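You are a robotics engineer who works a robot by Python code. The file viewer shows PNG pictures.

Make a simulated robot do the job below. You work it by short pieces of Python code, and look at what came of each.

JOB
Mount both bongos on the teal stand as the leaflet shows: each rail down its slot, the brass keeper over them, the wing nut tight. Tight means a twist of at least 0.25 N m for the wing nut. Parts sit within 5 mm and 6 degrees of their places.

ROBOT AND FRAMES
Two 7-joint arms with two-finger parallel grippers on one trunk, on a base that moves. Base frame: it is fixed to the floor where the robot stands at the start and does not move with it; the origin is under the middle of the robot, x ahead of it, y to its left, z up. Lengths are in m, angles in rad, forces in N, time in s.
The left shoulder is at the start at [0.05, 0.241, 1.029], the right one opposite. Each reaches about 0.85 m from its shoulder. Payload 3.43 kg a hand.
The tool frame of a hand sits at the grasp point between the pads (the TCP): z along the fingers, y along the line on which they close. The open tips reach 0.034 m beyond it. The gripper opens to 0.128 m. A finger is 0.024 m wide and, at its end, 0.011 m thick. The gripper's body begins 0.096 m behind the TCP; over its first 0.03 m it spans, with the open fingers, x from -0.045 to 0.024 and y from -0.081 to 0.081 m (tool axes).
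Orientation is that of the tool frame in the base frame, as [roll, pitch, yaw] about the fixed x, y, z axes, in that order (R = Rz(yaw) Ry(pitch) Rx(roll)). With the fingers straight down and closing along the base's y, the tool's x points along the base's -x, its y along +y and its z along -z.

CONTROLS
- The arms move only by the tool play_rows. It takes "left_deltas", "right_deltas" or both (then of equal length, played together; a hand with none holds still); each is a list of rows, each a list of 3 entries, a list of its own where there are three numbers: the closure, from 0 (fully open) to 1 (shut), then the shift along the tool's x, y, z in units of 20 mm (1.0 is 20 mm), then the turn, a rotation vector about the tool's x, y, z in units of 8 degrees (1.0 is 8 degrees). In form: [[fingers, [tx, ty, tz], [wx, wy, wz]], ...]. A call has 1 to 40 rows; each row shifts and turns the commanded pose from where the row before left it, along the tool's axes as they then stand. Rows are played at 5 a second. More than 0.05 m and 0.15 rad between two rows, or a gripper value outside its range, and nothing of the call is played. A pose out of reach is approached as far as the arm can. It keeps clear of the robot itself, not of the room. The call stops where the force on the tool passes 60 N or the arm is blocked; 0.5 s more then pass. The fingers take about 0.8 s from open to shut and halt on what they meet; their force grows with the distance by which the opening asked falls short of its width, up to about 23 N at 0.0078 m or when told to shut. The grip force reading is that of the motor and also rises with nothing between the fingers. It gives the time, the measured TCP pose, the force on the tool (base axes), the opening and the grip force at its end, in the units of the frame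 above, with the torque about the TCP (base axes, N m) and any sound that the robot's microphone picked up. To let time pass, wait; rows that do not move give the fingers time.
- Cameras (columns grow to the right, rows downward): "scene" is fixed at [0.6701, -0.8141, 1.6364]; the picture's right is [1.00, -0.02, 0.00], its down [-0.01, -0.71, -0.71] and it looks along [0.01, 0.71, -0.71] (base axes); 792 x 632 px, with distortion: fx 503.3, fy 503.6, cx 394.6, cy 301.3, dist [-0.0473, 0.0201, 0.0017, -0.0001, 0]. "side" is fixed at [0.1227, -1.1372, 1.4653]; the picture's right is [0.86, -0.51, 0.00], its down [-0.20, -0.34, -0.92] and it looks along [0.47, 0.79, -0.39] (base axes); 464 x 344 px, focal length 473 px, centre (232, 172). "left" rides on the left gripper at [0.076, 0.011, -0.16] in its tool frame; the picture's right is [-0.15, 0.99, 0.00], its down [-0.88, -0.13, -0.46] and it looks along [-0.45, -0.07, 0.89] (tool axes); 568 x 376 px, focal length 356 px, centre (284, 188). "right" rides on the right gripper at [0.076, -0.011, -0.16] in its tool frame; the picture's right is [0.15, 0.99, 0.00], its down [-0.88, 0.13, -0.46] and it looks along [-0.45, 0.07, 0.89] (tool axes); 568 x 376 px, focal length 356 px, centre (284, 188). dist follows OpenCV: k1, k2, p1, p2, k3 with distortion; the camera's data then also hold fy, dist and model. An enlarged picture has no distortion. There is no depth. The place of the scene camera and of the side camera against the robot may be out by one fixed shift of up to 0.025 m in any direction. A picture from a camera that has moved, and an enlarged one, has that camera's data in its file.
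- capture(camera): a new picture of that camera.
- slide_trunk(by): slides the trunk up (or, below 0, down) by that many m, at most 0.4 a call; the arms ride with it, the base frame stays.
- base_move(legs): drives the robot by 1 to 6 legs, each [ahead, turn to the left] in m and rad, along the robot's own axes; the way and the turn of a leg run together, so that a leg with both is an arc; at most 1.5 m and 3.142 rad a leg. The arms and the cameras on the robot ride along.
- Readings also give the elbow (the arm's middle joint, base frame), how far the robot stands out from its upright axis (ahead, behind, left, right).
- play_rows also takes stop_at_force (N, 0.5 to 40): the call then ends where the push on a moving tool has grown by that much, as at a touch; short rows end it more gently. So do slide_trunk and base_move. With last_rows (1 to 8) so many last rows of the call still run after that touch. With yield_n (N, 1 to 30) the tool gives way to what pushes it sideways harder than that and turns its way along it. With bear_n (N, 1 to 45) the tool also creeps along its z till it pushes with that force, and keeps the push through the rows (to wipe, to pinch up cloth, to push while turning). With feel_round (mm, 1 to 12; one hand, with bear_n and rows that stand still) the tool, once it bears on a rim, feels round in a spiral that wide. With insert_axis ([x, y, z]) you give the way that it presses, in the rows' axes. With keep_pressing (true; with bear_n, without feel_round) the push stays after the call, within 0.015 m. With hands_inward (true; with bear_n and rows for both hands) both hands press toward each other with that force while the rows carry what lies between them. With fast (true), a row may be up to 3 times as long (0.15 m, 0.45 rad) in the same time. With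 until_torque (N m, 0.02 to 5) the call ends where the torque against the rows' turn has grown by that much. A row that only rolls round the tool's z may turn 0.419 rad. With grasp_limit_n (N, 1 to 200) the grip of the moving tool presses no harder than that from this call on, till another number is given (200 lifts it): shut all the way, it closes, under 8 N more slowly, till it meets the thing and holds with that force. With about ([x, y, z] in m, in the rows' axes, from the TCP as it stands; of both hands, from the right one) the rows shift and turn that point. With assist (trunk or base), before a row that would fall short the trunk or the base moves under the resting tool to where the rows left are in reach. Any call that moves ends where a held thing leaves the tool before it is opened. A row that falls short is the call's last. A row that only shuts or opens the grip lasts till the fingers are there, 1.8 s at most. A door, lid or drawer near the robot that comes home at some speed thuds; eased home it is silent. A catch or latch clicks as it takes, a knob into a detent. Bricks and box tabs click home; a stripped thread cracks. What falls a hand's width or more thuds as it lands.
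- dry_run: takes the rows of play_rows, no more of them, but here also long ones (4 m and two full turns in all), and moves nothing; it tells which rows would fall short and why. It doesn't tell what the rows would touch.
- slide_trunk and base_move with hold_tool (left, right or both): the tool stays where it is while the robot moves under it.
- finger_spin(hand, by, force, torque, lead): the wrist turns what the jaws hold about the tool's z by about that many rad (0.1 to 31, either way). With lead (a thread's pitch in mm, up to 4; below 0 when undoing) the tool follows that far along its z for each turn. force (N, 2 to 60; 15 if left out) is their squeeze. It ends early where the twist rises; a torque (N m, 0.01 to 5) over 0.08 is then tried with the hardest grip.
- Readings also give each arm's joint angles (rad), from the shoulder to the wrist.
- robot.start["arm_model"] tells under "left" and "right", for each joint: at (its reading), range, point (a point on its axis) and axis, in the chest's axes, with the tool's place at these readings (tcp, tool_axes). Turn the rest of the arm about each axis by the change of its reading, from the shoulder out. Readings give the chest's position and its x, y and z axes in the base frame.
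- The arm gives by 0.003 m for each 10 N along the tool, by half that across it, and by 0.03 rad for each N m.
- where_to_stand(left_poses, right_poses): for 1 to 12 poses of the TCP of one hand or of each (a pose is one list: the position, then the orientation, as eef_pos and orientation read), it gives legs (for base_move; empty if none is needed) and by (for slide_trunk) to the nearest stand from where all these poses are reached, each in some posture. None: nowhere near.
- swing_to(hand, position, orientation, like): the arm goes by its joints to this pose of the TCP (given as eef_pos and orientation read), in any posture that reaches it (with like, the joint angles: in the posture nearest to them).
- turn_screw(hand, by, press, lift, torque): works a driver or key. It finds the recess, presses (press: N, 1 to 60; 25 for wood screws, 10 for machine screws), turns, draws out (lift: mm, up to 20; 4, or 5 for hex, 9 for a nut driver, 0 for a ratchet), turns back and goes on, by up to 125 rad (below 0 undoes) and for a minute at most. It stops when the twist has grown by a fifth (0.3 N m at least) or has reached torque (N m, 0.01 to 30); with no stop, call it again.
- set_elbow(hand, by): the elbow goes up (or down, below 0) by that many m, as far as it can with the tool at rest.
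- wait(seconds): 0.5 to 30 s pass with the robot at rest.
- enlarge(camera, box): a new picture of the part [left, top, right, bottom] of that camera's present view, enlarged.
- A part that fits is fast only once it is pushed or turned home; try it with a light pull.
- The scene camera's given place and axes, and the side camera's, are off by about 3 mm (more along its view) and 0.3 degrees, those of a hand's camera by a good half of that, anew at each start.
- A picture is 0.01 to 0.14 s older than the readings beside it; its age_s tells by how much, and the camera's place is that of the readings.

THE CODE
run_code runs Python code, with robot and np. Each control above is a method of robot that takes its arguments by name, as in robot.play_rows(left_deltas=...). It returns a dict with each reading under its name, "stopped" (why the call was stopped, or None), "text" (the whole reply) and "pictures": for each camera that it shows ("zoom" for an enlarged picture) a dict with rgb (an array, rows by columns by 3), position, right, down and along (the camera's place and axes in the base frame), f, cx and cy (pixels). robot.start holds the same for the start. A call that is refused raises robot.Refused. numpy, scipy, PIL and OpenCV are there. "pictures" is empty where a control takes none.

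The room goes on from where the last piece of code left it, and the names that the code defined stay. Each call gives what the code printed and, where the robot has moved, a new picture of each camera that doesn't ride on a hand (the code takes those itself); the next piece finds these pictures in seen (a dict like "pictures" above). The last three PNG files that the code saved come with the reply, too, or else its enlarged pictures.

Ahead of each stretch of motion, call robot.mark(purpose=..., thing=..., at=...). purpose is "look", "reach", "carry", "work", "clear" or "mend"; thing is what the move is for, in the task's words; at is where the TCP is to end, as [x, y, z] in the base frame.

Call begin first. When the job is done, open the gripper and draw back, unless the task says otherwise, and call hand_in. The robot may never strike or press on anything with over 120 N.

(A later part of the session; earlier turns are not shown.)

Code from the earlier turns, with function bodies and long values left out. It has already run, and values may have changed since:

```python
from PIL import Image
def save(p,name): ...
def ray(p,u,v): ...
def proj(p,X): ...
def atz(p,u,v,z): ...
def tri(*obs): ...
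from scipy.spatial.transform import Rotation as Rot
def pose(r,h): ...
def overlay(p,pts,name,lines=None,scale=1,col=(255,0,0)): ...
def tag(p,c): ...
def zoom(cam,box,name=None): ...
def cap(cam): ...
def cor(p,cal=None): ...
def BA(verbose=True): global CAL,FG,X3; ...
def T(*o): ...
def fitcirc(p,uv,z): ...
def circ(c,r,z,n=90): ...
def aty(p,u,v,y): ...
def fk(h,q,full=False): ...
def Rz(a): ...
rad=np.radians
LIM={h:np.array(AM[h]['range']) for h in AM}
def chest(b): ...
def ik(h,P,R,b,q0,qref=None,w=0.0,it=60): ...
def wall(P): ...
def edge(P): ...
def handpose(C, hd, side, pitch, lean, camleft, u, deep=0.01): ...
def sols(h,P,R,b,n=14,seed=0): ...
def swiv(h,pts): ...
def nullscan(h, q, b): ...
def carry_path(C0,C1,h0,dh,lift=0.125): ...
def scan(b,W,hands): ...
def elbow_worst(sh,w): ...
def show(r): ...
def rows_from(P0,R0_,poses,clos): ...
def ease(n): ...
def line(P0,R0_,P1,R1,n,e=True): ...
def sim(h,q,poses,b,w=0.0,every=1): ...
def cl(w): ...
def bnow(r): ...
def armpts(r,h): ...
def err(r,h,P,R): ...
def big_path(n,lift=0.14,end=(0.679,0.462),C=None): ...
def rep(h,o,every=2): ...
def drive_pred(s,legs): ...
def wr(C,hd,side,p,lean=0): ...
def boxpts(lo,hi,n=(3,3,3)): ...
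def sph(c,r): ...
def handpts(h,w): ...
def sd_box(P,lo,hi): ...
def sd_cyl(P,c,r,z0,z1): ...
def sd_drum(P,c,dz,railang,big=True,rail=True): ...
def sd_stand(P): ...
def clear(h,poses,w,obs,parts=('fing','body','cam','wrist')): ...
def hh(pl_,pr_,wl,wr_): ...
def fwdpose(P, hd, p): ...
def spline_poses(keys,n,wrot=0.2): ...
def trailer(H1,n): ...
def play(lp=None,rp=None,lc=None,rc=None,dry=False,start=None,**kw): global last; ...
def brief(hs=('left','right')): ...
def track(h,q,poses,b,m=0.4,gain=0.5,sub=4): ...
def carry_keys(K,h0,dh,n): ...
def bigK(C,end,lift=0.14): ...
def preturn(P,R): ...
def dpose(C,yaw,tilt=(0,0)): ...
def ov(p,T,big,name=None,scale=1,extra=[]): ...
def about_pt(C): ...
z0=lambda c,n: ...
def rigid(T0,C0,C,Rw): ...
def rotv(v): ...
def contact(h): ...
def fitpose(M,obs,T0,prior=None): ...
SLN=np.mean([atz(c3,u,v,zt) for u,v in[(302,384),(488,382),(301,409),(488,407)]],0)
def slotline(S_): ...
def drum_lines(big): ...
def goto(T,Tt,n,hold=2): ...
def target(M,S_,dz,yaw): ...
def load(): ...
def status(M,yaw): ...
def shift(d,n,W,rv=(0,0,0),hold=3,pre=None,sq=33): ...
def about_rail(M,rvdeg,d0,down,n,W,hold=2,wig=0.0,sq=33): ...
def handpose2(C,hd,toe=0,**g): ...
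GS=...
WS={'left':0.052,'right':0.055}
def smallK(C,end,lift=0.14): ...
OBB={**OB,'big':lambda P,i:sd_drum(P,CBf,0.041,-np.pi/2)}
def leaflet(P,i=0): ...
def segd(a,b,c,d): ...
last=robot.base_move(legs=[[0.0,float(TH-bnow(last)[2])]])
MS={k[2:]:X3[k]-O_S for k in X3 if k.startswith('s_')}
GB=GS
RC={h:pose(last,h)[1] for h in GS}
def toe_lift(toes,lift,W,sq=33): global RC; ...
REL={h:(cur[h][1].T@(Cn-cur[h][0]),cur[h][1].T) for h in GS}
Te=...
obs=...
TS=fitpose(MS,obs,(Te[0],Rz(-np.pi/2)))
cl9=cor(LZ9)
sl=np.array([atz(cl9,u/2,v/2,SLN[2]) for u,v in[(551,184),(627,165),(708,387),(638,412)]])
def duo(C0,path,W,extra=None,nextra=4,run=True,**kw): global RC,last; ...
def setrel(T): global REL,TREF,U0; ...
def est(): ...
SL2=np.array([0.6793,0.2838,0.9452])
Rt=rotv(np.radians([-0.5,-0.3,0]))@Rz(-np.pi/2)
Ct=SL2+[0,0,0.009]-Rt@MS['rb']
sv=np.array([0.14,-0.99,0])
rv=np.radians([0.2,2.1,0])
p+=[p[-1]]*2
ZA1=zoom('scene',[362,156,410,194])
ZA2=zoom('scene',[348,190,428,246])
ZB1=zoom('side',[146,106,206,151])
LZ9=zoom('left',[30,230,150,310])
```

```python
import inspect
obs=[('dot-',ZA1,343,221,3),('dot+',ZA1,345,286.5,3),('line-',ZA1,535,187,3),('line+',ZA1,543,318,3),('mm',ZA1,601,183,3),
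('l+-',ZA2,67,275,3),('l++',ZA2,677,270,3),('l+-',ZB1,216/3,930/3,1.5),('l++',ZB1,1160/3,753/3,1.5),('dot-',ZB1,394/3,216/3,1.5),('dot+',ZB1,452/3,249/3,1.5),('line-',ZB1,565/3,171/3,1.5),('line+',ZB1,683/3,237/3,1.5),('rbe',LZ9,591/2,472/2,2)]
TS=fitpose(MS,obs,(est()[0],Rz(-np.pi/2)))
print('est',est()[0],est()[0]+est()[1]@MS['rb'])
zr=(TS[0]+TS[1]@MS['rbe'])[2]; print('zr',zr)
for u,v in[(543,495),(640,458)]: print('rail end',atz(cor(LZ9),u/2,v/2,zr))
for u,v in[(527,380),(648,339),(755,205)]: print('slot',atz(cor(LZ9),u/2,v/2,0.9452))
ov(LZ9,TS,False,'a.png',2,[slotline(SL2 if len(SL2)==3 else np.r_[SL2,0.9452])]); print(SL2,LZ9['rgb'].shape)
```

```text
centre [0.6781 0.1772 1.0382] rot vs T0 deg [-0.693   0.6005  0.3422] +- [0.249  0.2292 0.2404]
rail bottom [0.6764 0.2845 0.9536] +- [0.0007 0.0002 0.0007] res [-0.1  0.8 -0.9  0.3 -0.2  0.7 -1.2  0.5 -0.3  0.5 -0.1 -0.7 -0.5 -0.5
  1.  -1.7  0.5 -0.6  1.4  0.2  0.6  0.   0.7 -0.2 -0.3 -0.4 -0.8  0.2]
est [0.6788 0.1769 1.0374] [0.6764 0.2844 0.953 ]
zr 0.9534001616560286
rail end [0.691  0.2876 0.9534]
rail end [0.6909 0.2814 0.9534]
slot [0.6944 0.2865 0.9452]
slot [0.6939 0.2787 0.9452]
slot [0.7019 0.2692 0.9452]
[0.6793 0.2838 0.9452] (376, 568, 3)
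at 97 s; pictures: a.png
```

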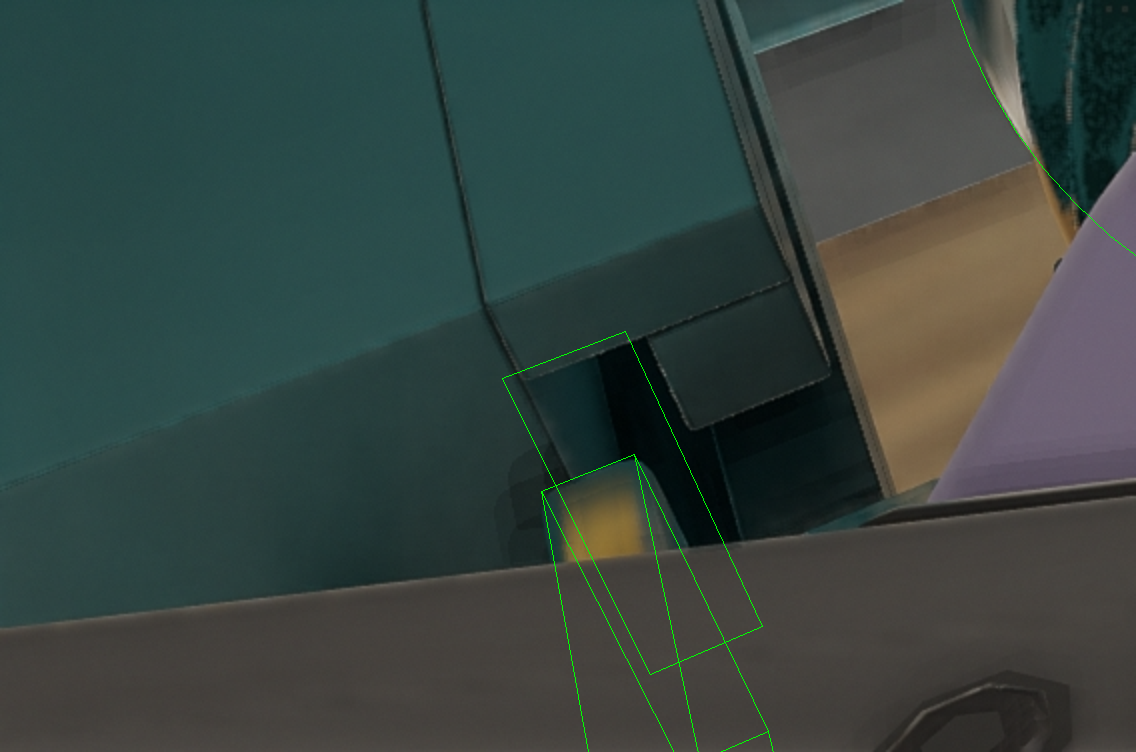

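```python
print(ray(cor(LZ9),591/2,472/2))
setrel(TS)
robot.mark(purpose='carry',thing='small bongo',at=[0.775,0.180,0.951])
C,R=est(); rb=C+R@MS['rb']; rvd=np.array([0.15,-0.65,-0.38]); Rw=rotv(np.radians(rvd)); C1=rb+Rw@(C-rb)+np.array([0.0022,-0.0017,-0.0055])
p=[(C+(C1-C)*t,rotv(np.radians(rvd)*t)) for t in ease(3)]; p+=[p[-1]]*2
duo(C,p,WS,bear_n=33,hands_inward=True); status(MS,-np.pi/2); brief()
c=cap('left'); uv=proj(cor(c),np.array([0.692,0.283,0.946]))[0]; print(uv)
LZ11=zoom('left',[int(uv[0]-45),int(uv[1]-30),int(uv[0]+45),int(uv[1]+30)])
ov(LZ11,est(),False,'a.png',2,[slotline(np.array([0.6782,0.2826,0.9452]))])
```

```text
(array([0.8672, 0.2573, 1.1565]), array([-0.6514,  0.1004, -0.7521]))
t 97.9 None rail [0.6788 0.2839 0.9488] tilt [-0.44 -0.22 -0.03] F [-0.2 -0.3 -7.7] T [-0.06 -0.05 -0.11] sq [32.6, 3.2, -3.7] []
t 97.9 stopped None chest [0.2191, 0.09, 1.1826]
left [0.7731, 0.1805, 1.0235] F [32.6, 3.2, -3.7] T [-0.06, 0.24, -0.11] w 0.0532 g 4.1 q [1.616, 0.136, -1.492, 0.784, -1.058, 1.524, 0.543] sw -4 wallE 0.230
right [0.5861, 0.1616, 1.025] F [-32.8, -3.5, -4.0] T [-0.05, -0.22, -0.01] w 0.0578 g 5.6 q [1.946, -0.017, -1.735, 1.606, -1.253, 1.742, 1.602] sw 22 wallE 0.710
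  > stops so far: 2, the hardest at 66 N
[ 93.1453 280.5315]
at 98 s; pictures: scene, side, a.png
```

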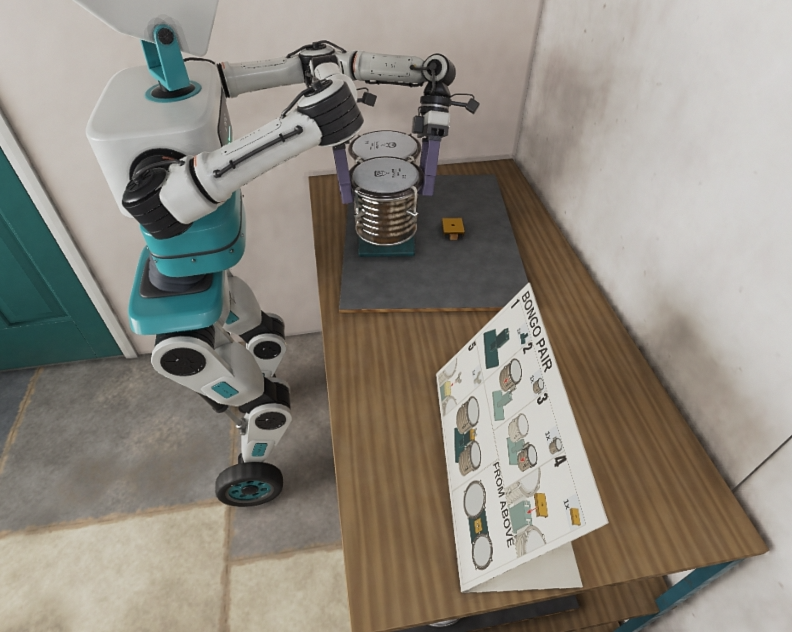

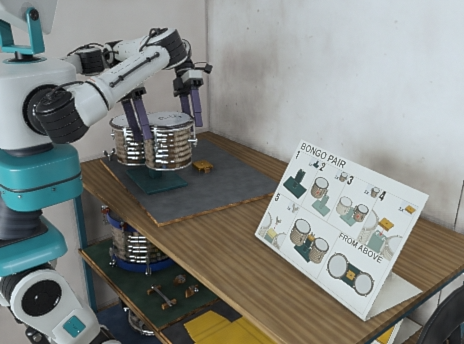

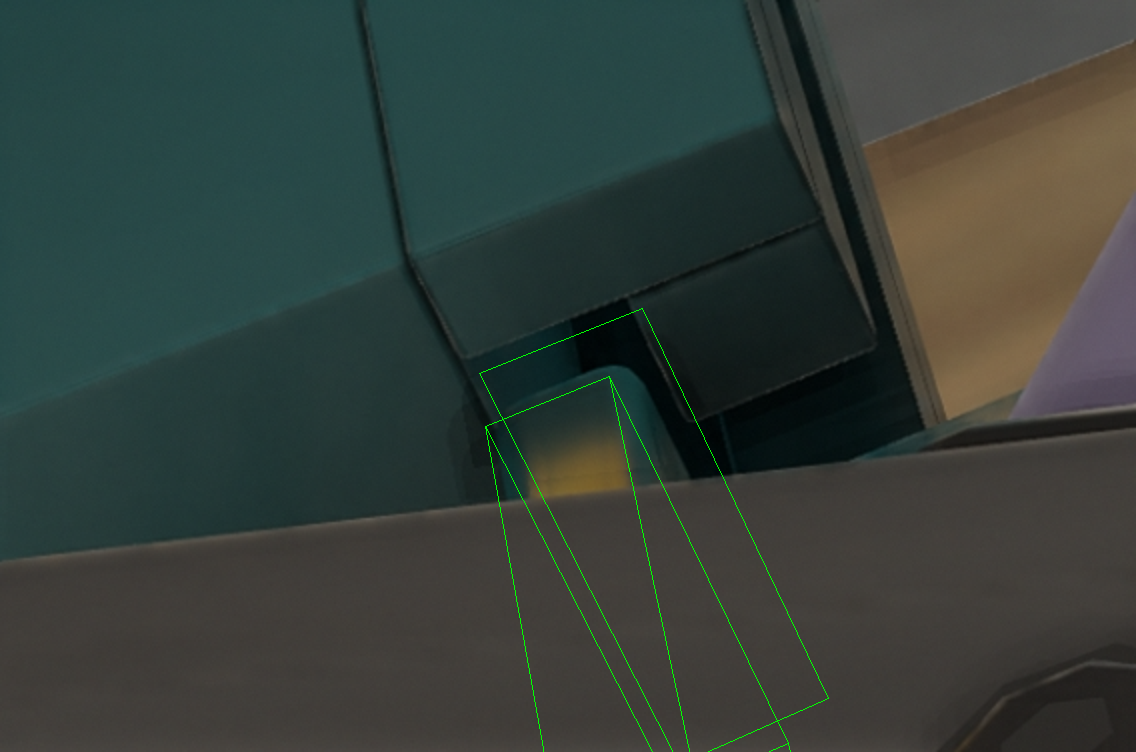

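```python
for zr in(0.9478,0.9488,0.9498):
    print([atz(cor(LZ11),u/2,v/2,zr) for u,v in[(490,420),(626,362)]])
for u,v in[(468,358),(628,297),(775,122),(691,422)]: print('slot',atz(cor(LZ11),u/2,v/2,0.9452))
Image.fromarray(LZ11['rgb']).crop((200,120,400,260)).resize((1200,840),Image.BICUBIC).point(lambda v:min(255,int(v*2.5))).save('a.png')
```

```text
[array([0.6932, 0.2867, 0.9478]), array([0.6934, 0.28  , 0.9478])]
[array([0.694 , 0.2866, 0.9488]), array([0.6943, 0.2799, 0.9488])]
[array([0.6949, 0.2864, 0.9498]), array([0.6951, 0.2798, 0.9498])]
slot [0.6955 0.2867 0.9452]
slot [0.6953 0.279  0.9452]
slot [0.7028 0.2694 0.9452]
slot [0.6855 0.2788 0.9452]
at 98 s; pictures: a.png
```

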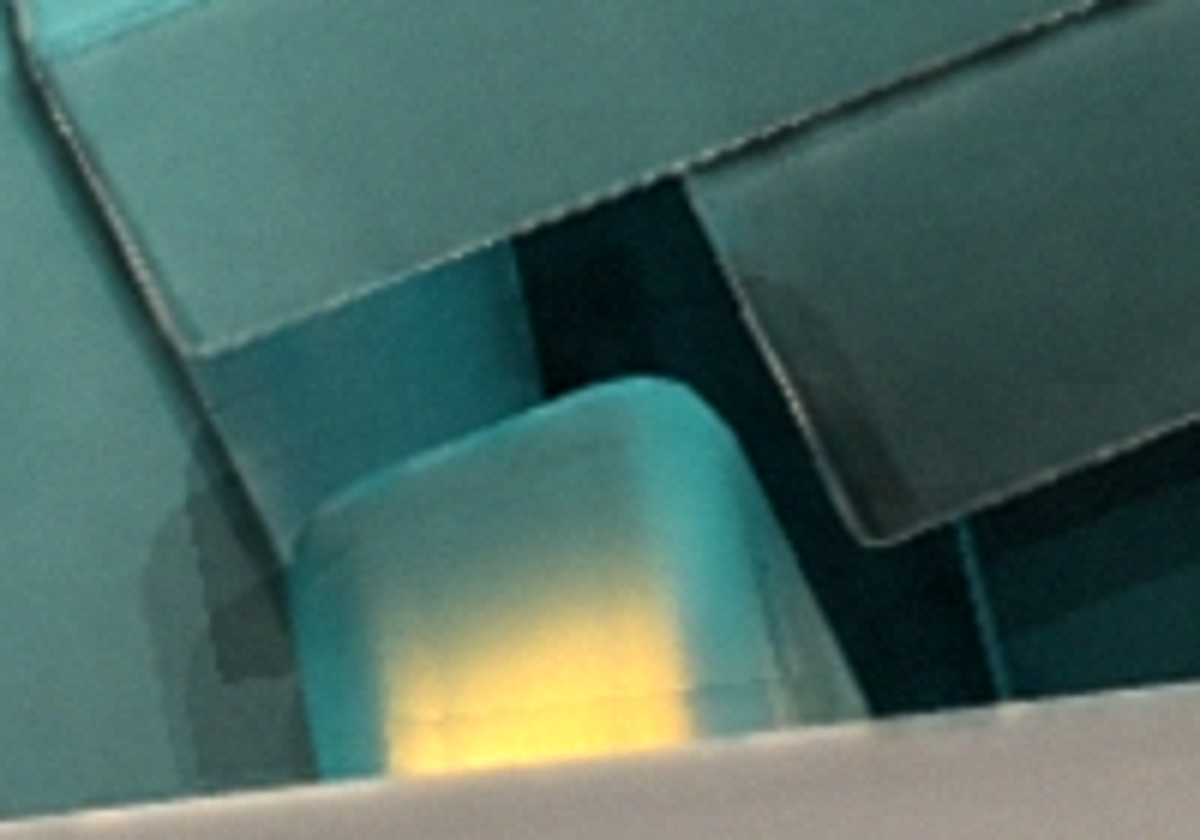

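```python
F0=load()[0]
shift([0,0,-0.0065],3,WS,hold=2,pre=[0.0002,-0.0005,0]); status(MS,-np.pi/2)
def okload():
    F=load()[0]; return last['stopped'] is None and F[2]<-7.6+3.0 and np.hypot(F[0],F[1])<3.5
k=0
while okload() and k<3:
    about_rail(MS,[0,0,0],[0,0,0],0.007,2,WS,hold=2); status(MS,-np.pi/2); k+=1
brief()
c=cap('left'); uv=proj(cor(c),np.array([0.692,0.283,0.946]))[0]; print(uv)
LZ11=zoom('left',[max(0,int(uv[0]-60)),int(uv[1]-40),max(0,int(uv[0]-60))+120,int(uv[1]+40)],'a.png')
```

```text
t 99.3 None rail [0.6789 0.2828 0.9418] tilt [-0.53 -0.94  0.54] F [-0.9  0.2 -7.8] T [0.01 0.15 0.02] sq [32.5, 4.7, -4.4] []
t 100.5 None rail [0.68   0.2835 0.9343] tilt [-0.56 -0.48 -0.1 ] F [ 0.2  1.1 -6.5] T [ 0.07 -0.06 -0.05] sq [32.2, 4.4, -3.1] []
t 101.5 None rail [0.6801 0.2833 0.9275] tilt [-0.57 -0.35 -0.34] F [-0.4  1.6 -7.6] T [ 0.02 -0.09  0.08] sq [32.5, 5.0, -3.4] []
t 102.5 None rail [0.6795 0.2829 0.9205] tilt [-0.59 -0.39  0.09] F [ 0.2 -0.1 -8.7] T [ 0.12 -0.05 -0.05] sq [32.4, 3.7, -4.0] []
t 102.5 stopped None chest [0.2191, 0.0901, 1.1826]
left [0.7734, 0.1799, 0.9957] F [32.4, 3.7, -4.0] T [-0.06, 0.23, -0.12] w 0.0532 g 4.3 q [1.571, 0.141, -1.504, 0.796, -1.073, 1.484, 0.524] sw -4 wallE 0.228
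right [0.5872, 0.1607, 0.9967] F [-32.2, -3.8, -4.7] T [0.13, -0.19, -0.01] w 0.0578 g 5.6 q [1.902, -0.026, -1.778, 1.627, -1.299, 1.695, 1.625] sw 22 wallE 0.707
  > stops so far: 2, the hardest at 66 N
[ 99.5818 309.8028]
at 103 s; pictures: scene, side, a.png
```

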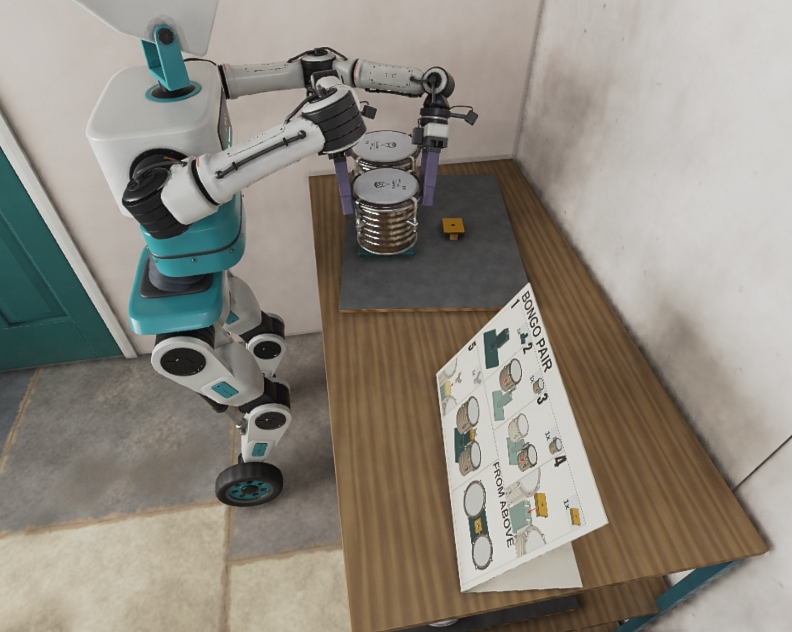

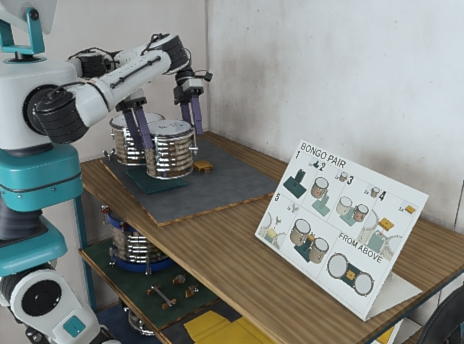

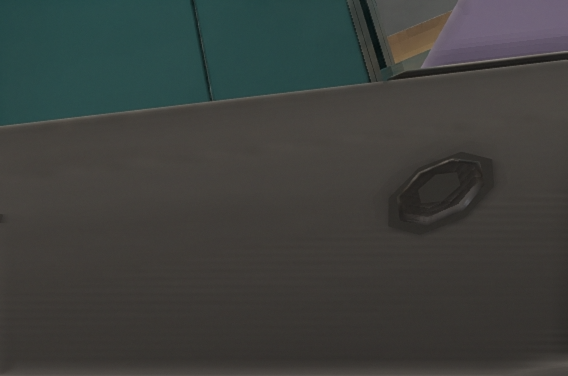

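```python
k=0
while okload() and k<8:
    z=(est()[0]+est()[1]@MS['rb'])[2]; dn=min(0.0085,max(z-0.8755,0.0015))
    F=load()[0]
    about_rail(MS,[0,0,0],[0,0,0],dn,2,WS,hold=2); status(MS,-np.pi/2); k+=1
    if z-dn<0.875: break
brief()
```

```text
t 103.5 None rail [0.6813 0.2838 0.912 ] tilt [-0.49 -1.42 -0.22] F [ 1.4  3.1 -8.4] T [ 0.08  0.07 -0.13] sq [34.7, 5.3, -4.1] []
t 104.5 None rail [0.6799 0.2828 0.9041] tilt [-0.5 -0.5 -0.3] F [-1.4  1.  -9. ] T [0.16 0.09 0.06] sq [31.3, 5.1, -4.7] []
t 105.6 None rail [0.6802 0.2824 0.8955] tilt [-0.41 -0.61 -0.42] F [ 0.2  0.2 -6.9] T [ 0.11 -0.04  0.06] sq [33.0, 4.3, -3.2] []
t 106.5 None rail [0.6787 0.2832 0.8875] tilt [-0.43 -0.4  -0.07] F [-0.7  1.2 -8.2] T [ 0.13 -0.15  0.04] sq [32.2, 5.3, -3.9] []
t 107.5 None rail [0.679  0.2836 0.879 ] tilt [-0.38 -0.8   0.03] F [ 1.4  1.8 -7.6] T [ 0.11 -0.01 -0.02] sq [34.6, 5.4, -3.5] []
t 108.8 None rail [0.68   0.2834 0.8777] tilt [-0.11 -0.4  -0.14] F [ 0.2  1.  -3.4] T [ 0.39 -0.06  0.06] sq [34.1, 5.1, -1.3] []
t 108.8 stopped None chest [0.2189, 0.09, 1.1825]
left [0.7735, 0.1794, 0.9521] F [34.1, 5.1, -1.3] T [0.11, 0.24, -0.17] w 0.0532 g 4.2 q [1.501, 0.138, -1.525, 0.794, -1.103, 1.424, 0.489] sw -3 wallE 0.229
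right [0.5871, 0.1609, 0.9529] F [-33.9, -4.1, -2.1] T [0.24, -0.2, 0.0] w 0.0575 g 5.5 q [1.827, -0.035, -1.843, 1.641, -1.368, 1.62, 1.655] sw 22 wallE 0.704
  > stops so far: 2, the hardest at 66 N
at 109 s; pictures: scene, side
```

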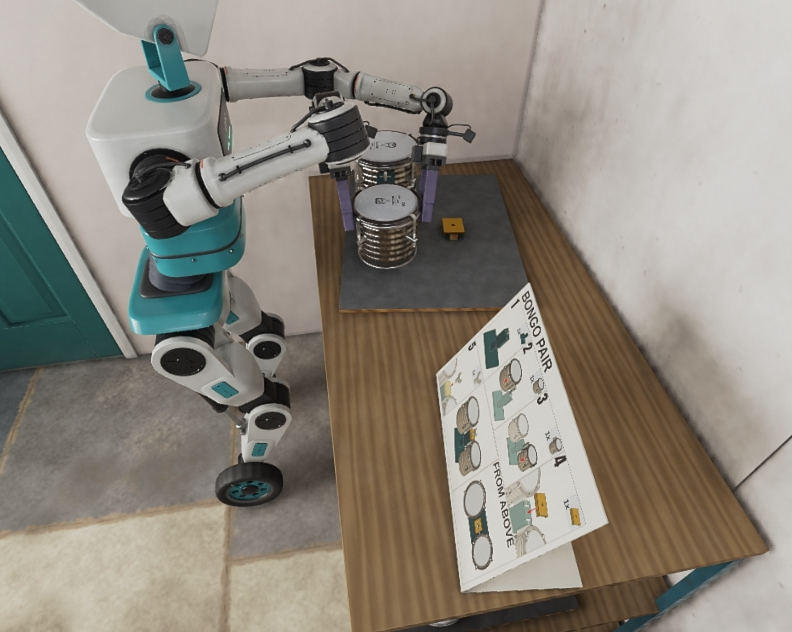

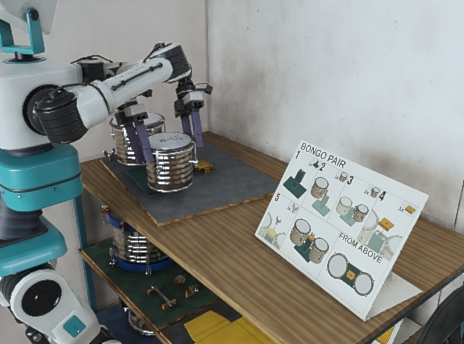

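```python
ZS1=zoom('scene',[365,165,410,200],'a.png'); 
cR_=cap('right'); cL_=cap('left'); 
Image.fromarray(np.hstack([cL_['rgb'],cR_['rgb']])).save('b.png')
ZA1=zoom('scene',[350,178,426,238]); ov(ZA1,est(),False,'c.png',1)
```

```text
at 109 s; pictures: a.png, b.png, c.png
```

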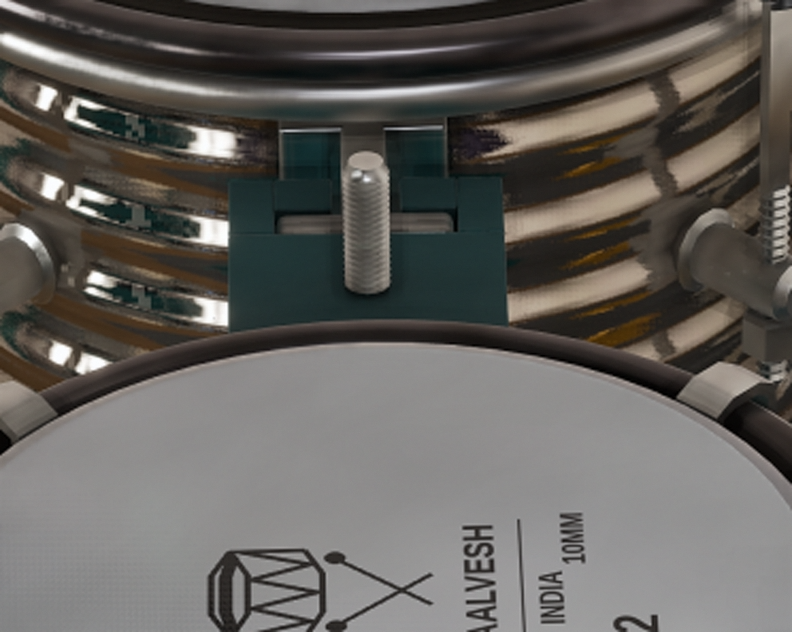

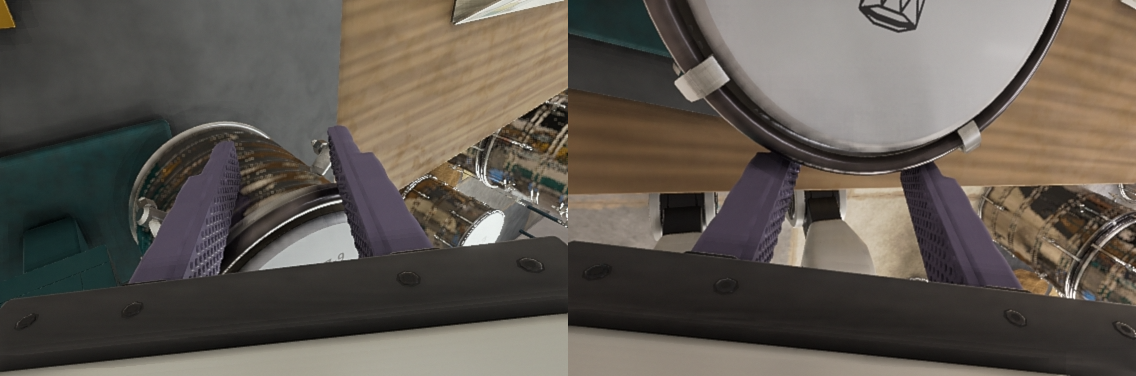

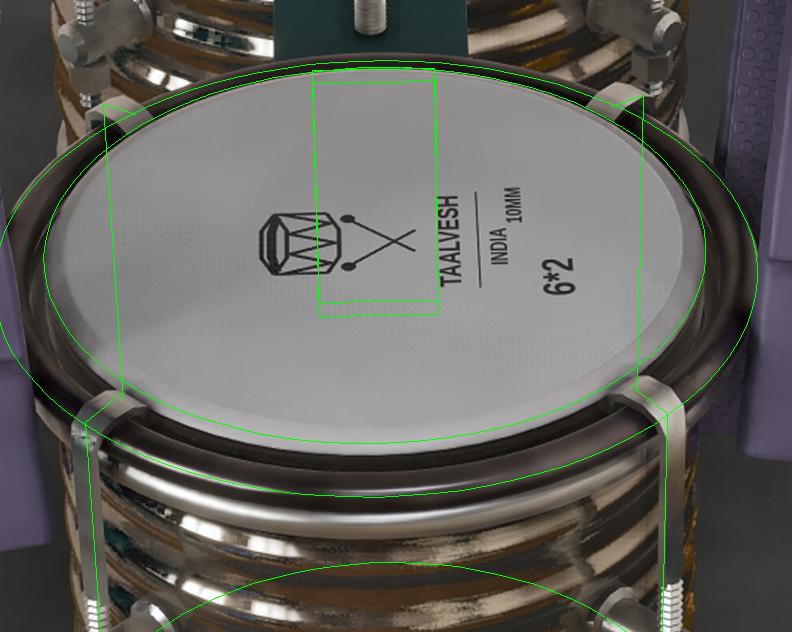

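```python
b=bnow(last); print(b)
for h in GB: print(h,np.round(armpts(last,h),3)[[1,3,5]].tolist(), np.round(pose(last,h)[1],2).tolist())
print(last['text'])
print(LIM)
KP=np.array([0.8657,0.3092,0.799]); ST=np.array([0.6795,0.3056,0.945])
def kpose(P,cam,tilt,dz=0.021):
    # closing along x; camera toward cam*y; fingers lean so that they point toward +y by tilt
    z=np.array([0,np.sin(tilt),-np.cos(tilt)]); x=cam*np.array([0,np.cos(tilt),np.sin(tilt)])
    return P-dz*z,np.stack([x,np.cross(z,x),z],1)
for h in GB:
  for cam in(1,-1):
    for hd in (-15,-5,11.3,20,30,40):
      for tilt in(0,15):
        bb=(b[0],b[1],rad(hd),0.10); best=None
        P,R=kpose(KP,cam,rad(tilt))
        q,e,pts=ik(h,P,R,bb,np.array(last[h+'_joint angles']),w=0.5)
        d=np.linalg.norm(P-0.236*R[:,2]-pts[1])
        if d<0.605: print(h,cam,hd,tilt,'d%.3f e%.3f'%(d,e),np.round(q,2),'sw%.0f wE%.2f'%(swiv(h,pts),wall(pts[3])[0]))
```

```text
(0.2189, 0.09, np.float64(0.19055105318993965), 0.1535000000000002)
left [[0.222, 0.336, 1.182], [0.522, 0.417, 1.162], [0.799, 0.301, 1.153]] [[0.99, 0.1, -0.12], [0.03, -0.86, -0.51], [-0.15, 0.5, -0.85]]
right [[0.314, -0.137, 1.182], [0.603, -0.051, 1.256], [0.558, 0.235, 1.175]] [[0.99, 0.13, 0.12], [0.16, -0.94, -0.31], [0.07, 0.33, -0.94]]
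time: 108.8
left_eef_pos: [0.7735, 0.1794, 0.9521]
left_orientation: [2.608, 0.152, 0.029]
left_force: [34.1, 5.1, -1.3]
left_mean force: [32.4, 4.21, -1.64]
left_wrist_torque: [0.11, 0.24, -0.17]
left_gripper_width: 0.0532
left_grip_force: 4.2
left_joint angles: [1.501, 0.138, -1.525, 0.794, -1.103, 1.424, 0.489]
left_elbow: [0.523, 0.4169, 1.1607]
right_eef_pos: [0.5871, 0.1609, 0.9529]
right_orientation: [2.807, -0.07, 0.158]
right_force: [-33.9, -4.1, -2.1]
right_mean force: [-32.96, -4.14, -1.88]
right_wrist_torque: [0.24, -0.2, 0.0]
right_gripper_width: 0.0575
right_grip_force: 5.5
right_joint angles: [1.827, -0.035, -1.843, 1.641, -1.368, 1.62, 1.655]
right_elbow: [0.6045, -0.0532, 1.2543]
left joints allow a turn about the tool's z of: [3.491, -2.618]
right joints allow a turn about the tool's z of: [1.396, -4.538]
trunk travel left (down, up): [-0.353, 0.048]
robot x, y, heading: [0.217, 0.0923, 0.197]
stands out: [0.695, 0.28, 0.328, 0.294]
chest position: [0.2189, 0.09, 1.1825]
chest axes: [[0.9819, 0.1894, -0.0004], [-0.1894, 0.9819, 0.0], [0.0004, 0.0001, 1.0]]
stops so far: 2, the hardest at 66 N
{'left': array([[-1.1519,  2.9671],
       [-0.4014,  2.5656],
       [-2.5656,  2.5656],
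       [ 0.0349,  2.5133],
       [-2.8623,  2.8623],
       [-2.0071,  2.0071],
       [-3.002 ,  3.002 ]]), 'right': array([[-1.1519,  2.9671],
       [-0.4014,  2.5656],
       [-2.5656,  2.5656],
       [ 0.0349,  2.5133],
       [-2.8623,  2.8623],
       [-2.0071,  2.0071],
       [-3.002 ,  3.002 ]])}
left 1 -15 0 d0.541 e0.000 [ 1.61  0.78 -1.91  1.1  -1.4   1.3   2.13] sw16 wE0.21
left 1 -15 15 d0.546 e0.000 [ 1.64  0.62 -2.02  1.06 -1.52  1.41  2.27] sw22 wE0.26
left 1 -5 0 d0.581 e0.000 [ 1.56  0.42 -1.9   0.77 -1.33  1.34  1.98] sw18 wE0.25
left 1 -5 15 d0.588 e0.000 [ 1.57  0.25 -2.01  0.69 -1.46  1.43  2.1 ] sw24 wE0.30
left -1 -15 0 d0.541 e0.000 [ 1.49  0.8  -1.69  1.1  -1.54  1.39 -1.  ] sw7 wE0.21
left -1 -15 15 d0.546 e0.000 [ 1.56  0.64 -1.85  1.06 -1.64  1.48 -0.87] sw14 wE0.25
left -1 -5 0 d0.581 e0.000 [ 1.5   0.43 -1.72  0.77 -1.49  1.4  -1.15] sw8 wE0.24
left -1 -5 15 d0.588 e0.000 [ 1.54  0.27 -1.9   0.69 -1.56  1.46 -1.04] sw18 wE0.29
right 1 30 15 d0.594 e0.000 [ 1.47  0.21 -1.71  0.6  -1.32  1.2  -0.7 ] sw7 wE0.64
right 1 40 0 d0.591 e0.000 [ 1.53  0.32 -1.83  0.65 -1.37  1.37 -0.56] sw14 wE0.60
right 1 40 15 d0.553 e0.000 [ 1.54  0.59 -1.82  1.01 -1.32  1.1  -0.51] sw13 wE0.68
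right -1 30 15 d0.594 e0.000 [ 1.51  0.2  -1.82  0.61 -1.22  1.16  2.43] sw13 wE0.64
right -1 40 0 d0.591 e0.000 [ 1.57  0.31 -1.96  0.65 -1.25  1.33  2.57] sw21 wE0.60
right -1 40 15 d0.553 e0.000 [ 1.57  0.58 -1.89  1.01 -1.27  1.07  2.63] sw16 wE0.68
at 109 s; pictures: none, as the robot has not moved
```

```python
ZK1=zoom('scene',[433,210,475,244],'a.png'); ZK2=zoom('side',[185,152,221,179],'b.png'); ZK3=zoom('scene',[420,420,620,600],'c.png')
```

```text
at 109 s; pictures: a.png, b.png, c.png
```

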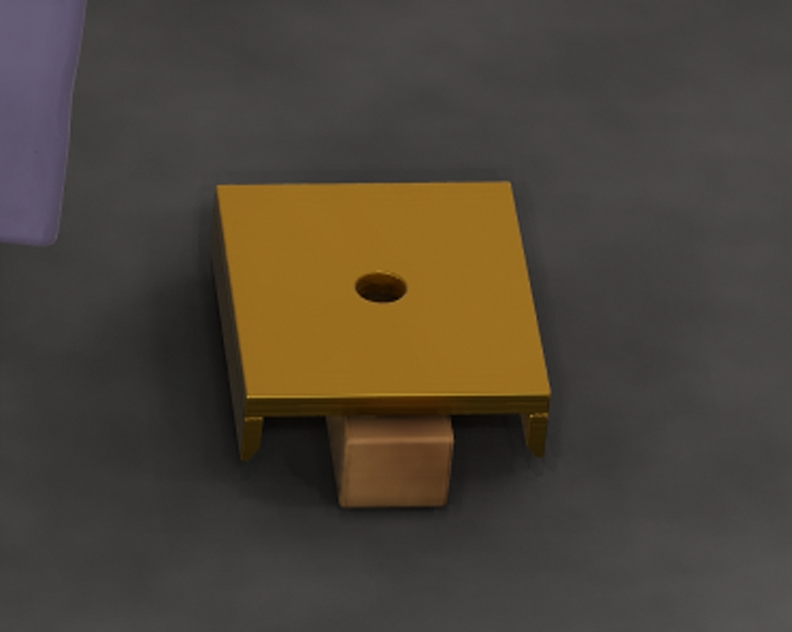

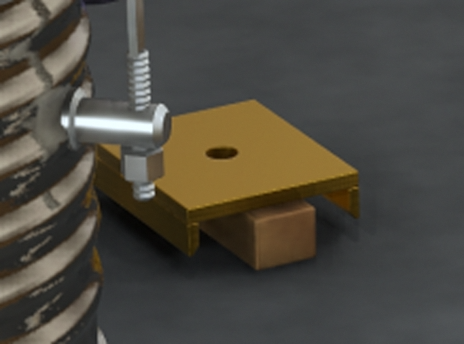

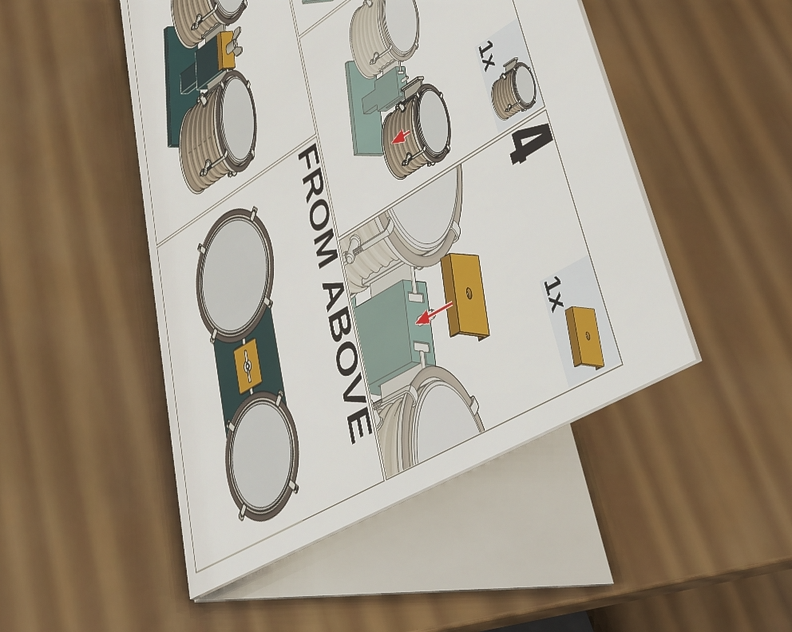

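```python
ZL1=zoom('scene',[130,290,380,520]); ZL2=zoom('side',[0,150,240,344])
bc=np.array([0.217,0.0923,0]); hd=0.1906
def bpt(a,l,z,hd=hd): return bc+Rz(hd)@np.array([a,l,0])+[0,0,z]
sc_=cap('scene'); sd_=cap('side')
print(T((sc_,269,421),(sd_,58,306)))
X=T((sc_,269,421),(sd_,58,306))[0]; print(Rz(-hd)@(X-bc))
X=atz(cor(sc_),250,490,0.10); print('wheel',Rz(-hd)@(X-bc))
ed=[[0.428+0.148*(0.625-y),y,z] for z in(0.771,) for y in(-0.4,0.6)]
L=[np.array(ed)]+[np.array([[0.428+0.148*(0.625-y),y,z] for y in(-0.4,0.6)]) for z in(0.45,0.2)]
overlay(cor(ZL1),None,'a.png',lines=L); overlay(cor(ZL2),None,'b.png',lines=L,scale=2)
```

```text
(array([ 0.3155, -0.133 ,  0.6329]), [0.098, 0.098])
[ 0.054  -0.2398  0.6329]
wheel [-0.0245 -0.2179  0.1   ]
at 109 s; pictures: a.png, b.png
```

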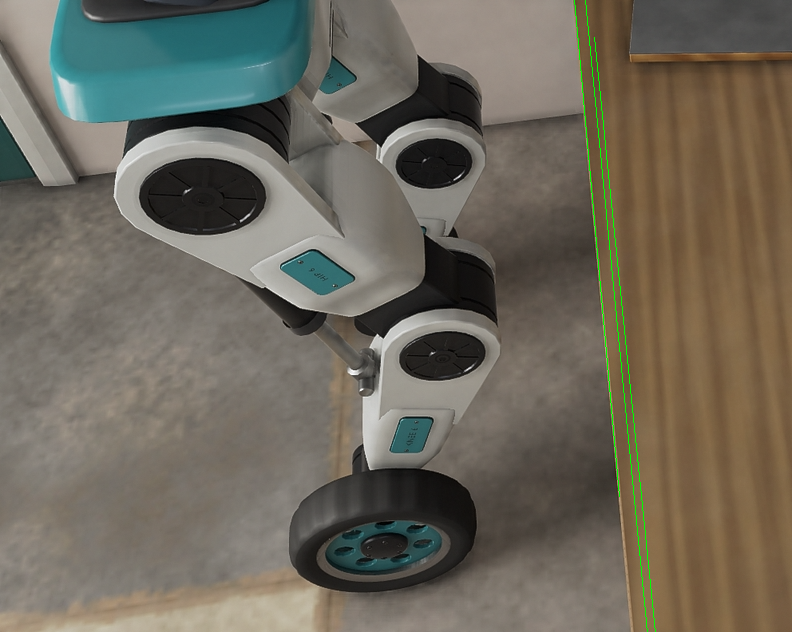

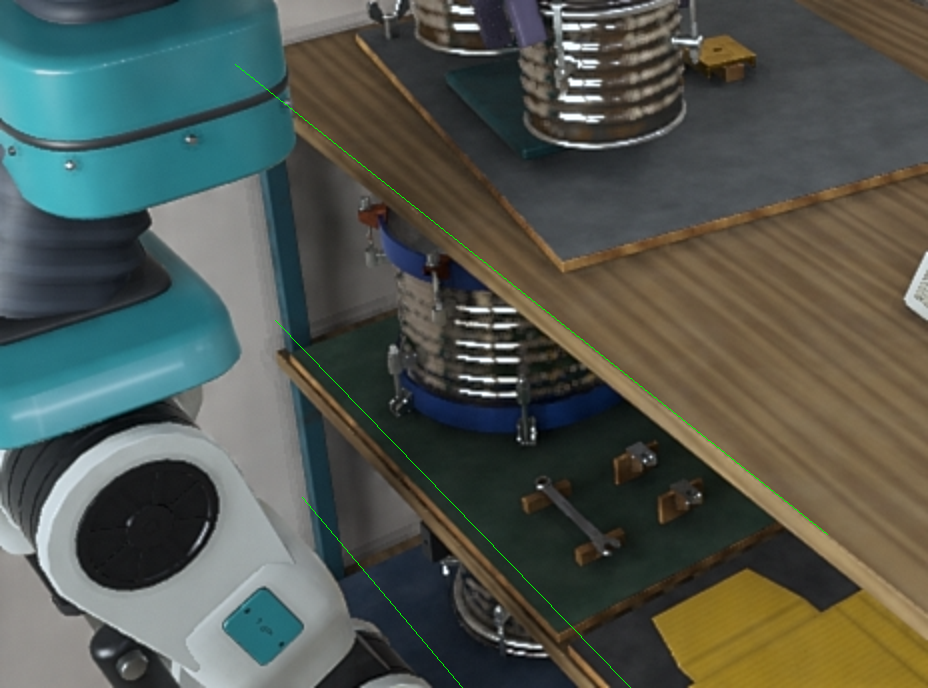

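```python
X,r_=T((ZL1,202,197),(ZL2,148/2,523/2)); print('hip',Rz(-hd)@(X-bc),r_)
o,d=ray(cor(ZL1),443,357)
for lat in(-0.17,-0.19,-0.21):
    n=Rz(hd)@np.array([0,1,0]); t=(lat-n@(o-bc))/(n@d); Xk=Rz(-hd)@(o+t*d-bc); print('knee',Xk,[round(float(edge(bpt(Xk[0]+0.06,Xk[1],0,rad(a)))[0]),3) for a in(11,30,44,48)])
def rotb(Tp,a): return rigid(Tp,bc,bc,Rz(a))
def down(P,camang): x=np.array([np.cos(camang),np.sin(camang),0]); z=np.array([0,0,-1.]); return np.array(P,float),np.stack([x,np.cross(z,x),z],1)
NP=np.array([0.596,0.569,0.807])
def plan(H):
    dH=rad(H)-hd; b0=bnow(last); b1=(b0[0],b0[1],rad(H),b0[3]); out={}
    u=pose(last,'left')[0]-pose(last,'right')[0]; u[2]=0; u/=np.linalg.norm(u)
    S0={'left':(pose(last,'left')[0]-0.013*u,RC['left']),'right':(pose(last,'right')[0]+0.022*u,RC['right'])}
    Lw=down([0.612,0.535,1.055],rad(-70)); Rw=down([0.85,0.30,1.055],rad(90))
    L1=rotb(Lw,-dH); R1=rotb(Rw,-dH)
    Pl,Pr=pose(last,'left')[0],pose(last,'right')[0]
    rel={'left':line(*S0['left'],Pl+0.016*u+[0,0,-0.002],RC['left'],4,e=False),'right':line(*S0['right'],Pr-0.016*u+[0,0,-0.002],RC['right'],4,e=False)}
    def mix(Ra,Rb,t): return rotv(Rot.from_matrix(Rb@Ra.T).as_rotvec()*t)@Ra
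    lk=[rel['left'][-1],(Pl+0.028*u+[0,0.012,0.04],mix(RC['left'],L1[1],0.06)),(np.array([0.80,0.225,1.045]),mix(RC['left'],L1[1],0.35)),L1]
    rk=[rel['right'][-1],(Pr-0.025*u+[0,0.0,0.05],mix(RC['right'],R1[1],0.05)),(np.array([0.60,0.115,1.06]),mix(RC['right'],R1[1],0.25)),(np.array([0.74,0.01,1.065]),mix(RC['right'],R1[1],0.7)),R1]
    lp=rel['left']+spline_poses(lk,18); rp=rel['right']+spline_poses(rk,18)
    return S0,lp,rp,Lw,Rw,b0,b1
OB2=dict(OBB); OB2['small']=lambda P,i: sd_drum(P,[0.6795,0.1765],0.0395,rad(90),big=False)
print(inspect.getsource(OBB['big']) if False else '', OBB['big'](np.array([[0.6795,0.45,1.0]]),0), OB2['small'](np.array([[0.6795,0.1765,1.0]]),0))
for H in(44,):
    S0,lp,rp,Lw,Rw,b0,b1=plan(H); print(lp[-1][0],rp[-1][0])
    ol=track('left',last['left_joint angles'],lp,b0,gain=1.0); orr=track('right',last['right_joint angles'],rp,b0,gain=1.0)
    rep('left',ol,3); rep('right',orr,3)
    print(clear('left',lp[3:],0.06,OB2),clear('right',rp[3:],0.07,OB2))
    print('after turn'); nut=line(*Lw,*down(NP+[0,0.002,0.16+0.034],rad(-70)),4)+line(*down(NP+[0,0.002,0.194],rad(-70)),*down(NP+[0,0,0.034],rad(-70)),5)
    o2=track('left',ol[-1][0],[Lw]+nut,b1,gain=1.0); rep('left',o2,1); print(clear('left',nut,0.065,OB2))
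    kp=line(*Rw,*down(KP+[0,0,0.021],rad(90)),5)+line(*down(KP+[0,0,0.021],rad(90)),*down([0.82,0.308,1.04],rad(90)),3)+line(*down([0.82,0.308,1.04],rad(90)),*down(ST+[0,0,0.08],rad(90)),3)+[down(ST+[0,0,0.024],rad(90))]
    o3=track('right',orr[-1][0],[Rw]+kp,b1,gain=1.0); rep('right',o3,1); print(clear('right',kp,0.075,OB2),[np.round(a[2][3],2) for a in o3[-2:]])
```

```text
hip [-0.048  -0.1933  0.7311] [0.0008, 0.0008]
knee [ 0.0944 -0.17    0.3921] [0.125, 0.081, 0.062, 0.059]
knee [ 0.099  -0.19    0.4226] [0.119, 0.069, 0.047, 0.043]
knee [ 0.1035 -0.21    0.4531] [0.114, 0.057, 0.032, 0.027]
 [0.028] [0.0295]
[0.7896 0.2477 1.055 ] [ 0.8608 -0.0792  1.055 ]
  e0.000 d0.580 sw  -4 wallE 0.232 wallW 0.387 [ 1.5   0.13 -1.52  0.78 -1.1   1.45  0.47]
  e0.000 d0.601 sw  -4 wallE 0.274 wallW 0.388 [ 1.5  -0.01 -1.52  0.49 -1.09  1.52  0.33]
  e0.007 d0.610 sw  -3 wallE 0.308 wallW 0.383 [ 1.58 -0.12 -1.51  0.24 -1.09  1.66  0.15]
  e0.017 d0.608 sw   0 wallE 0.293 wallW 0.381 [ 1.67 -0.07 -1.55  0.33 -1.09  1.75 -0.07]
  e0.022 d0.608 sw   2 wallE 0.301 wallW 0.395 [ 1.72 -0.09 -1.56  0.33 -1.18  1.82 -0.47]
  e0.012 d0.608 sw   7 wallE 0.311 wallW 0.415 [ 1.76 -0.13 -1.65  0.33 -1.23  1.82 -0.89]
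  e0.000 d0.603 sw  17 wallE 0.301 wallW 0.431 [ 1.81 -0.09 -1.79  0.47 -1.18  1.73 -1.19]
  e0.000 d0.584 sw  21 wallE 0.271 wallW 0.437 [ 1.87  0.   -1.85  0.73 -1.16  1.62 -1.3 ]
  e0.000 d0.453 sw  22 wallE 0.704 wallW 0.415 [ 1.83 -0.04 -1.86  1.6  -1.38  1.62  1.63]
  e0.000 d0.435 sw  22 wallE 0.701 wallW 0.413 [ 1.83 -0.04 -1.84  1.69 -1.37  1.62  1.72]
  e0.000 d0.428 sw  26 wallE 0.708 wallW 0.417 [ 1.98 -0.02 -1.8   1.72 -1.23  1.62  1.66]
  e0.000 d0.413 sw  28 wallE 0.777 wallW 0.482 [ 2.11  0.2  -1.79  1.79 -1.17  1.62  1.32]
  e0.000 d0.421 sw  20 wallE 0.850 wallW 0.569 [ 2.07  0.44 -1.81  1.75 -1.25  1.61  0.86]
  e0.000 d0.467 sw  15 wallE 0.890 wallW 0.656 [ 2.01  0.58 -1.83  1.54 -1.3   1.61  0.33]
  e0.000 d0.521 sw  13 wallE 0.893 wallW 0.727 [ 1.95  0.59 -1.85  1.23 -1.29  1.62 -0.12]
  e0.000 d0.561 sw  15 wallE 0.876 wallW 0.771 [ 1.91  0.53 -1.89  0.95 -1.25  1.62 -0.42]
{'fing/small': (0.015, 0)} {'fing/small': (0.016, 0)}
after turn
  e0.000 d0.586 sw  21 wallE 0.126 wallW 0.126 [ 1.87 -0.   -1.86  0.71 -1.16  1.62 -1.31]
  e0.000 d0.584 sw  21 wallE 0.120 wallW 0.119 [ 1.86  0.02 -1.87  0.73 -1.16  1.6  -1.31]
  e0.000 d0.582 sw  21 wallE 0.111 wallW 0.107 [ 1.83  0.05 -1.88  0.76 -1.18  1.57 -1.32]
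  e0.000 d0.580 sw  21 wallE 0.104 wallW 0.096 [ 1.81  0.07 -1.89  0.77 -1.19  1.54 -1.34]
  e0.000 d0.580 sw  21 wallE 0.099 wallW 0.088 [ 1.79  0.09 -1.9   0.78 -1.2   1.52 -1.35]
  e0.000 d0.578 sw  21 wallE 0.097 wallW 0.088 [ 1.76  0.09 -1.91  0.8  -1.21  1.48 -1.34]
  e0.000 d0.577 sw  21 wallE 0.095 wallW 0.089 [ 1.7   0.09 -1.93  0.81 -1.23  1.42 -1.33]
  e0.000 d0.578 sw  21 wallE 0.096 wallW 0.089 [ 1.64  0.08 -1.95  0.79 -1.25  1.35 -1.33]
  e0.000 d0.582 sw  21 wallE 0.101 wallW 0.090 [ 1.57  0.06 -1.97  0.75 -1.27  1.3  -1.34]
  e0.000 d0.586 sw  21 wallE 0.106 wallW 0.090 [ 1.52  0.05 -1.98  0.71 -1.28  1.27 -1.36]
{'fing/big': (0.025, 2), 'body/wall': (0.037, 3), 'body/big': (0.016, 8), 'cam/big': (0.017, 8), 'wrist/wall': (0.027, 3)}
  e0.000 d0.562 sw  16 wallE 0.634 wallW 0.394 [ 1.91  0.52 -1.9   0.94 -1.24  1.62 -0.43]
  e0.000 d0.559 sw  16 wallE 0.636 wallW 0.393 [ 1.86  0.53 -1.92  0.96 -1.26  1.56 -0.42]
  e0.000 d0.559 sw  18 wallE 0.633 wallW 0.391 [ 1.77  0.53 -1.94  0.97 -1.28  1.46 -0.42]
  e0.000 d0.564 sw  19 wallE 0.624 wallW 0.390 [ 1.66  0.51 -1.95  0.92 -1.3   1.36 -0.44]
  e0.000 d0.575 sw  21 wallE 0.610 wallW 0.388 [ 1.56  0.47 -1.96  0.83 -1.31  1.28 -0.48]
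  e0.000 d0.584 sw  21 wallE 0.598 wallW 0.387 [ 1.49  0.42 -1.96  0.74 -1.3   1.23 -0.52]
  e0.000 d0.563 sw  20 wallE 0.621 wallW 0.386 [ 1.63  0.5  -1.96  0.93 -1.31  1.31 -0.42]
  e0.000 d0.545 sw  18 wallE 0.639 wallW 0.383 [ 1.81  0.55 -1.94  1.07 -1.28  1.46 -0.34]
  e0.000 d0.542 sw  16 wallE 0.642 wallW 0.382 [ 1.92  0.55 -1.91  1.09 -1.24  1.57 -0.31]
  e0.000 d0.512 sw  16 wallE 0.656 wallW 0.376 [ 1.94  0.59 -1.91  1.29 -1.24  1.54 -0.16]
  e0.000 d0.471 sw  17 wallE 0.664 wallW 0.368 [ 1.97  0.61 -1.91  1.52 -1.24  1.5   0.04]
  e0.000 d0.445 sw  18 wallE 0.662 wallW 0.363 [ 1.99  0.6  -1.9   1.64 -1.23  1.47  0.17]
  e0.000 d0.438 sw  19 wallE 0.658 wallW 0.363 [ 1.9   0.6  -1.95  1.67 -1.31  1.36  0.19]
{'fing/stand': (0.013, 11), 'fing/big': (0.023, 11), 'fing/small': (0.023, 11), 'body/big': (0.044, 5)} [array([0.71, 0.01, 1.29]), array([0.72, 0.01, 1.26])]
at 109 s; pictures: none, as the robot has not moved
```

```python
def lean(zv,camang):
    z=np.array(zv,float); z/=np.linalg.norm(z); x=np.array([np.cos(camang),np.sin(camang),0]); x-=z*(x@z); x/=np.linalg.norm(x); return np.stack([x,np.cross(z,x),z],1)
S0,lp,rp,Lw,Rw,b0,b1=plan(44)
L1=lp[-1]
lk=[lp[3],(np.array([0.795,0.192,0.99]),lean([-0.02,-0.46,-0.89],rad(0))),(np.array([0.795,0.218,1.043]),lean([0.02,-0.27,-0.96],rad(-22))),L1]
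lp=lp[:4]+spline_poses(lk,18)
ol=track('left',last['left_joint angles'],lp,b0,gain=1.0); rep('left',ol,2)
print([clear('left',[p],0.055,OB2,parts=('fing',)).get('fing/small',(9,))[0] for p in lp[3:14]])
print([clear('right',[p],0.06,OB2,parts=('fing',)).get('fing/small',(9,))[0] for p in rp[3:18]])
print(clear('left',lp[3:],0.06,OB2))
lc=[cl(0.052)]*10+list(np.linspace(cl(0.052),cl(0.066),12)); rc=[cl(0.055)]*10+list(np.linspace(cl(0.055),cl(0.076),12))
print(play(lp,rp,lc,rc,dry=True,start=S0))
```

```text
e0.000 d0.580 sw  -4 wallE 0.232 wallW 0.387 [ 1.5   0.13 -1.52  0.78 -1.1   1.45  0.47]
  e0.000 d0.594 sw  -4 wallE 0.257 wallW 0.388 [ 1.5   0.05 -1.52  0.61 -1.09  1.49  0.38]
  e0.000 d0.595 sw  -3 wallE 0.259 wallW 0.387 [ 1.52  0.04 -1.52  0.59 -1.1   1.48  0.37]
  e0.000 d0.580 sw  -2 wallE 0.232 wallW 0.386 [ 1.58  0.13 -1.53  0.78 -1.14  1.42  0.43]
  e0.000 d0.573 sw   1 wallE 0.227 wallW 0.394 [ 1.67  0.15 -1.56  0.85 -1.2   1.46  0.37]
  e0.000 d0.577 sw   2 wallE 0.238 wallW 0.403 [ 1.73  0.11 -1.57  0.8  -1.24  1.54  0.13]
  e0.000 d0.581 sw   2 wallE 0.242 wallW 0.401 [ 1.74  0.1  -1.56  0.76 -1.26  1.59 -0.16]
  e0.000 d0.585 sw   4 wallE 0.250 wallW 0.403 [ 1.76  0.07 -1.59  0.72 -1.27  1.63 -0.47]
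  e0.000 d0.588 sw   8 wallE 0.258 wallW 0.411 [ 1.79  0.05 -1.65  0.69 -1.25  1.65 -0.78]
  e0.000 d0.588 sw  13 wallE 0.265 wallW 0.422 [ 1.82  0.02 -1.73  0.69 -1.22  1.65 -1.04]
  e0.000 d0.585 sw  17 wallE 0.269 wallW 0.433 [ 1.85  0.01 -1.79  0.71 -1.21  1.64 -1.23]
  e0.000 d0.584 sw  18 wallE 0.270 wallW 0.437 [ 1.86  0.01 -1.81  0.73 -1.2   1.63 -1.29]
[0.015, 0.015, 0.016, 0.019, 0.023, 0.033, 0.046, 0.05, 9, 9, 9]
[0.015, 0.017, 0.018, 0.019, 0.024, 0.039, 0.047, 0.049, 9, 9, 9, 9, 9, 9, 9]
{'fing/small': (0.015, 1)}
every row is in reach
at 109 s; pictures: scene, side
```

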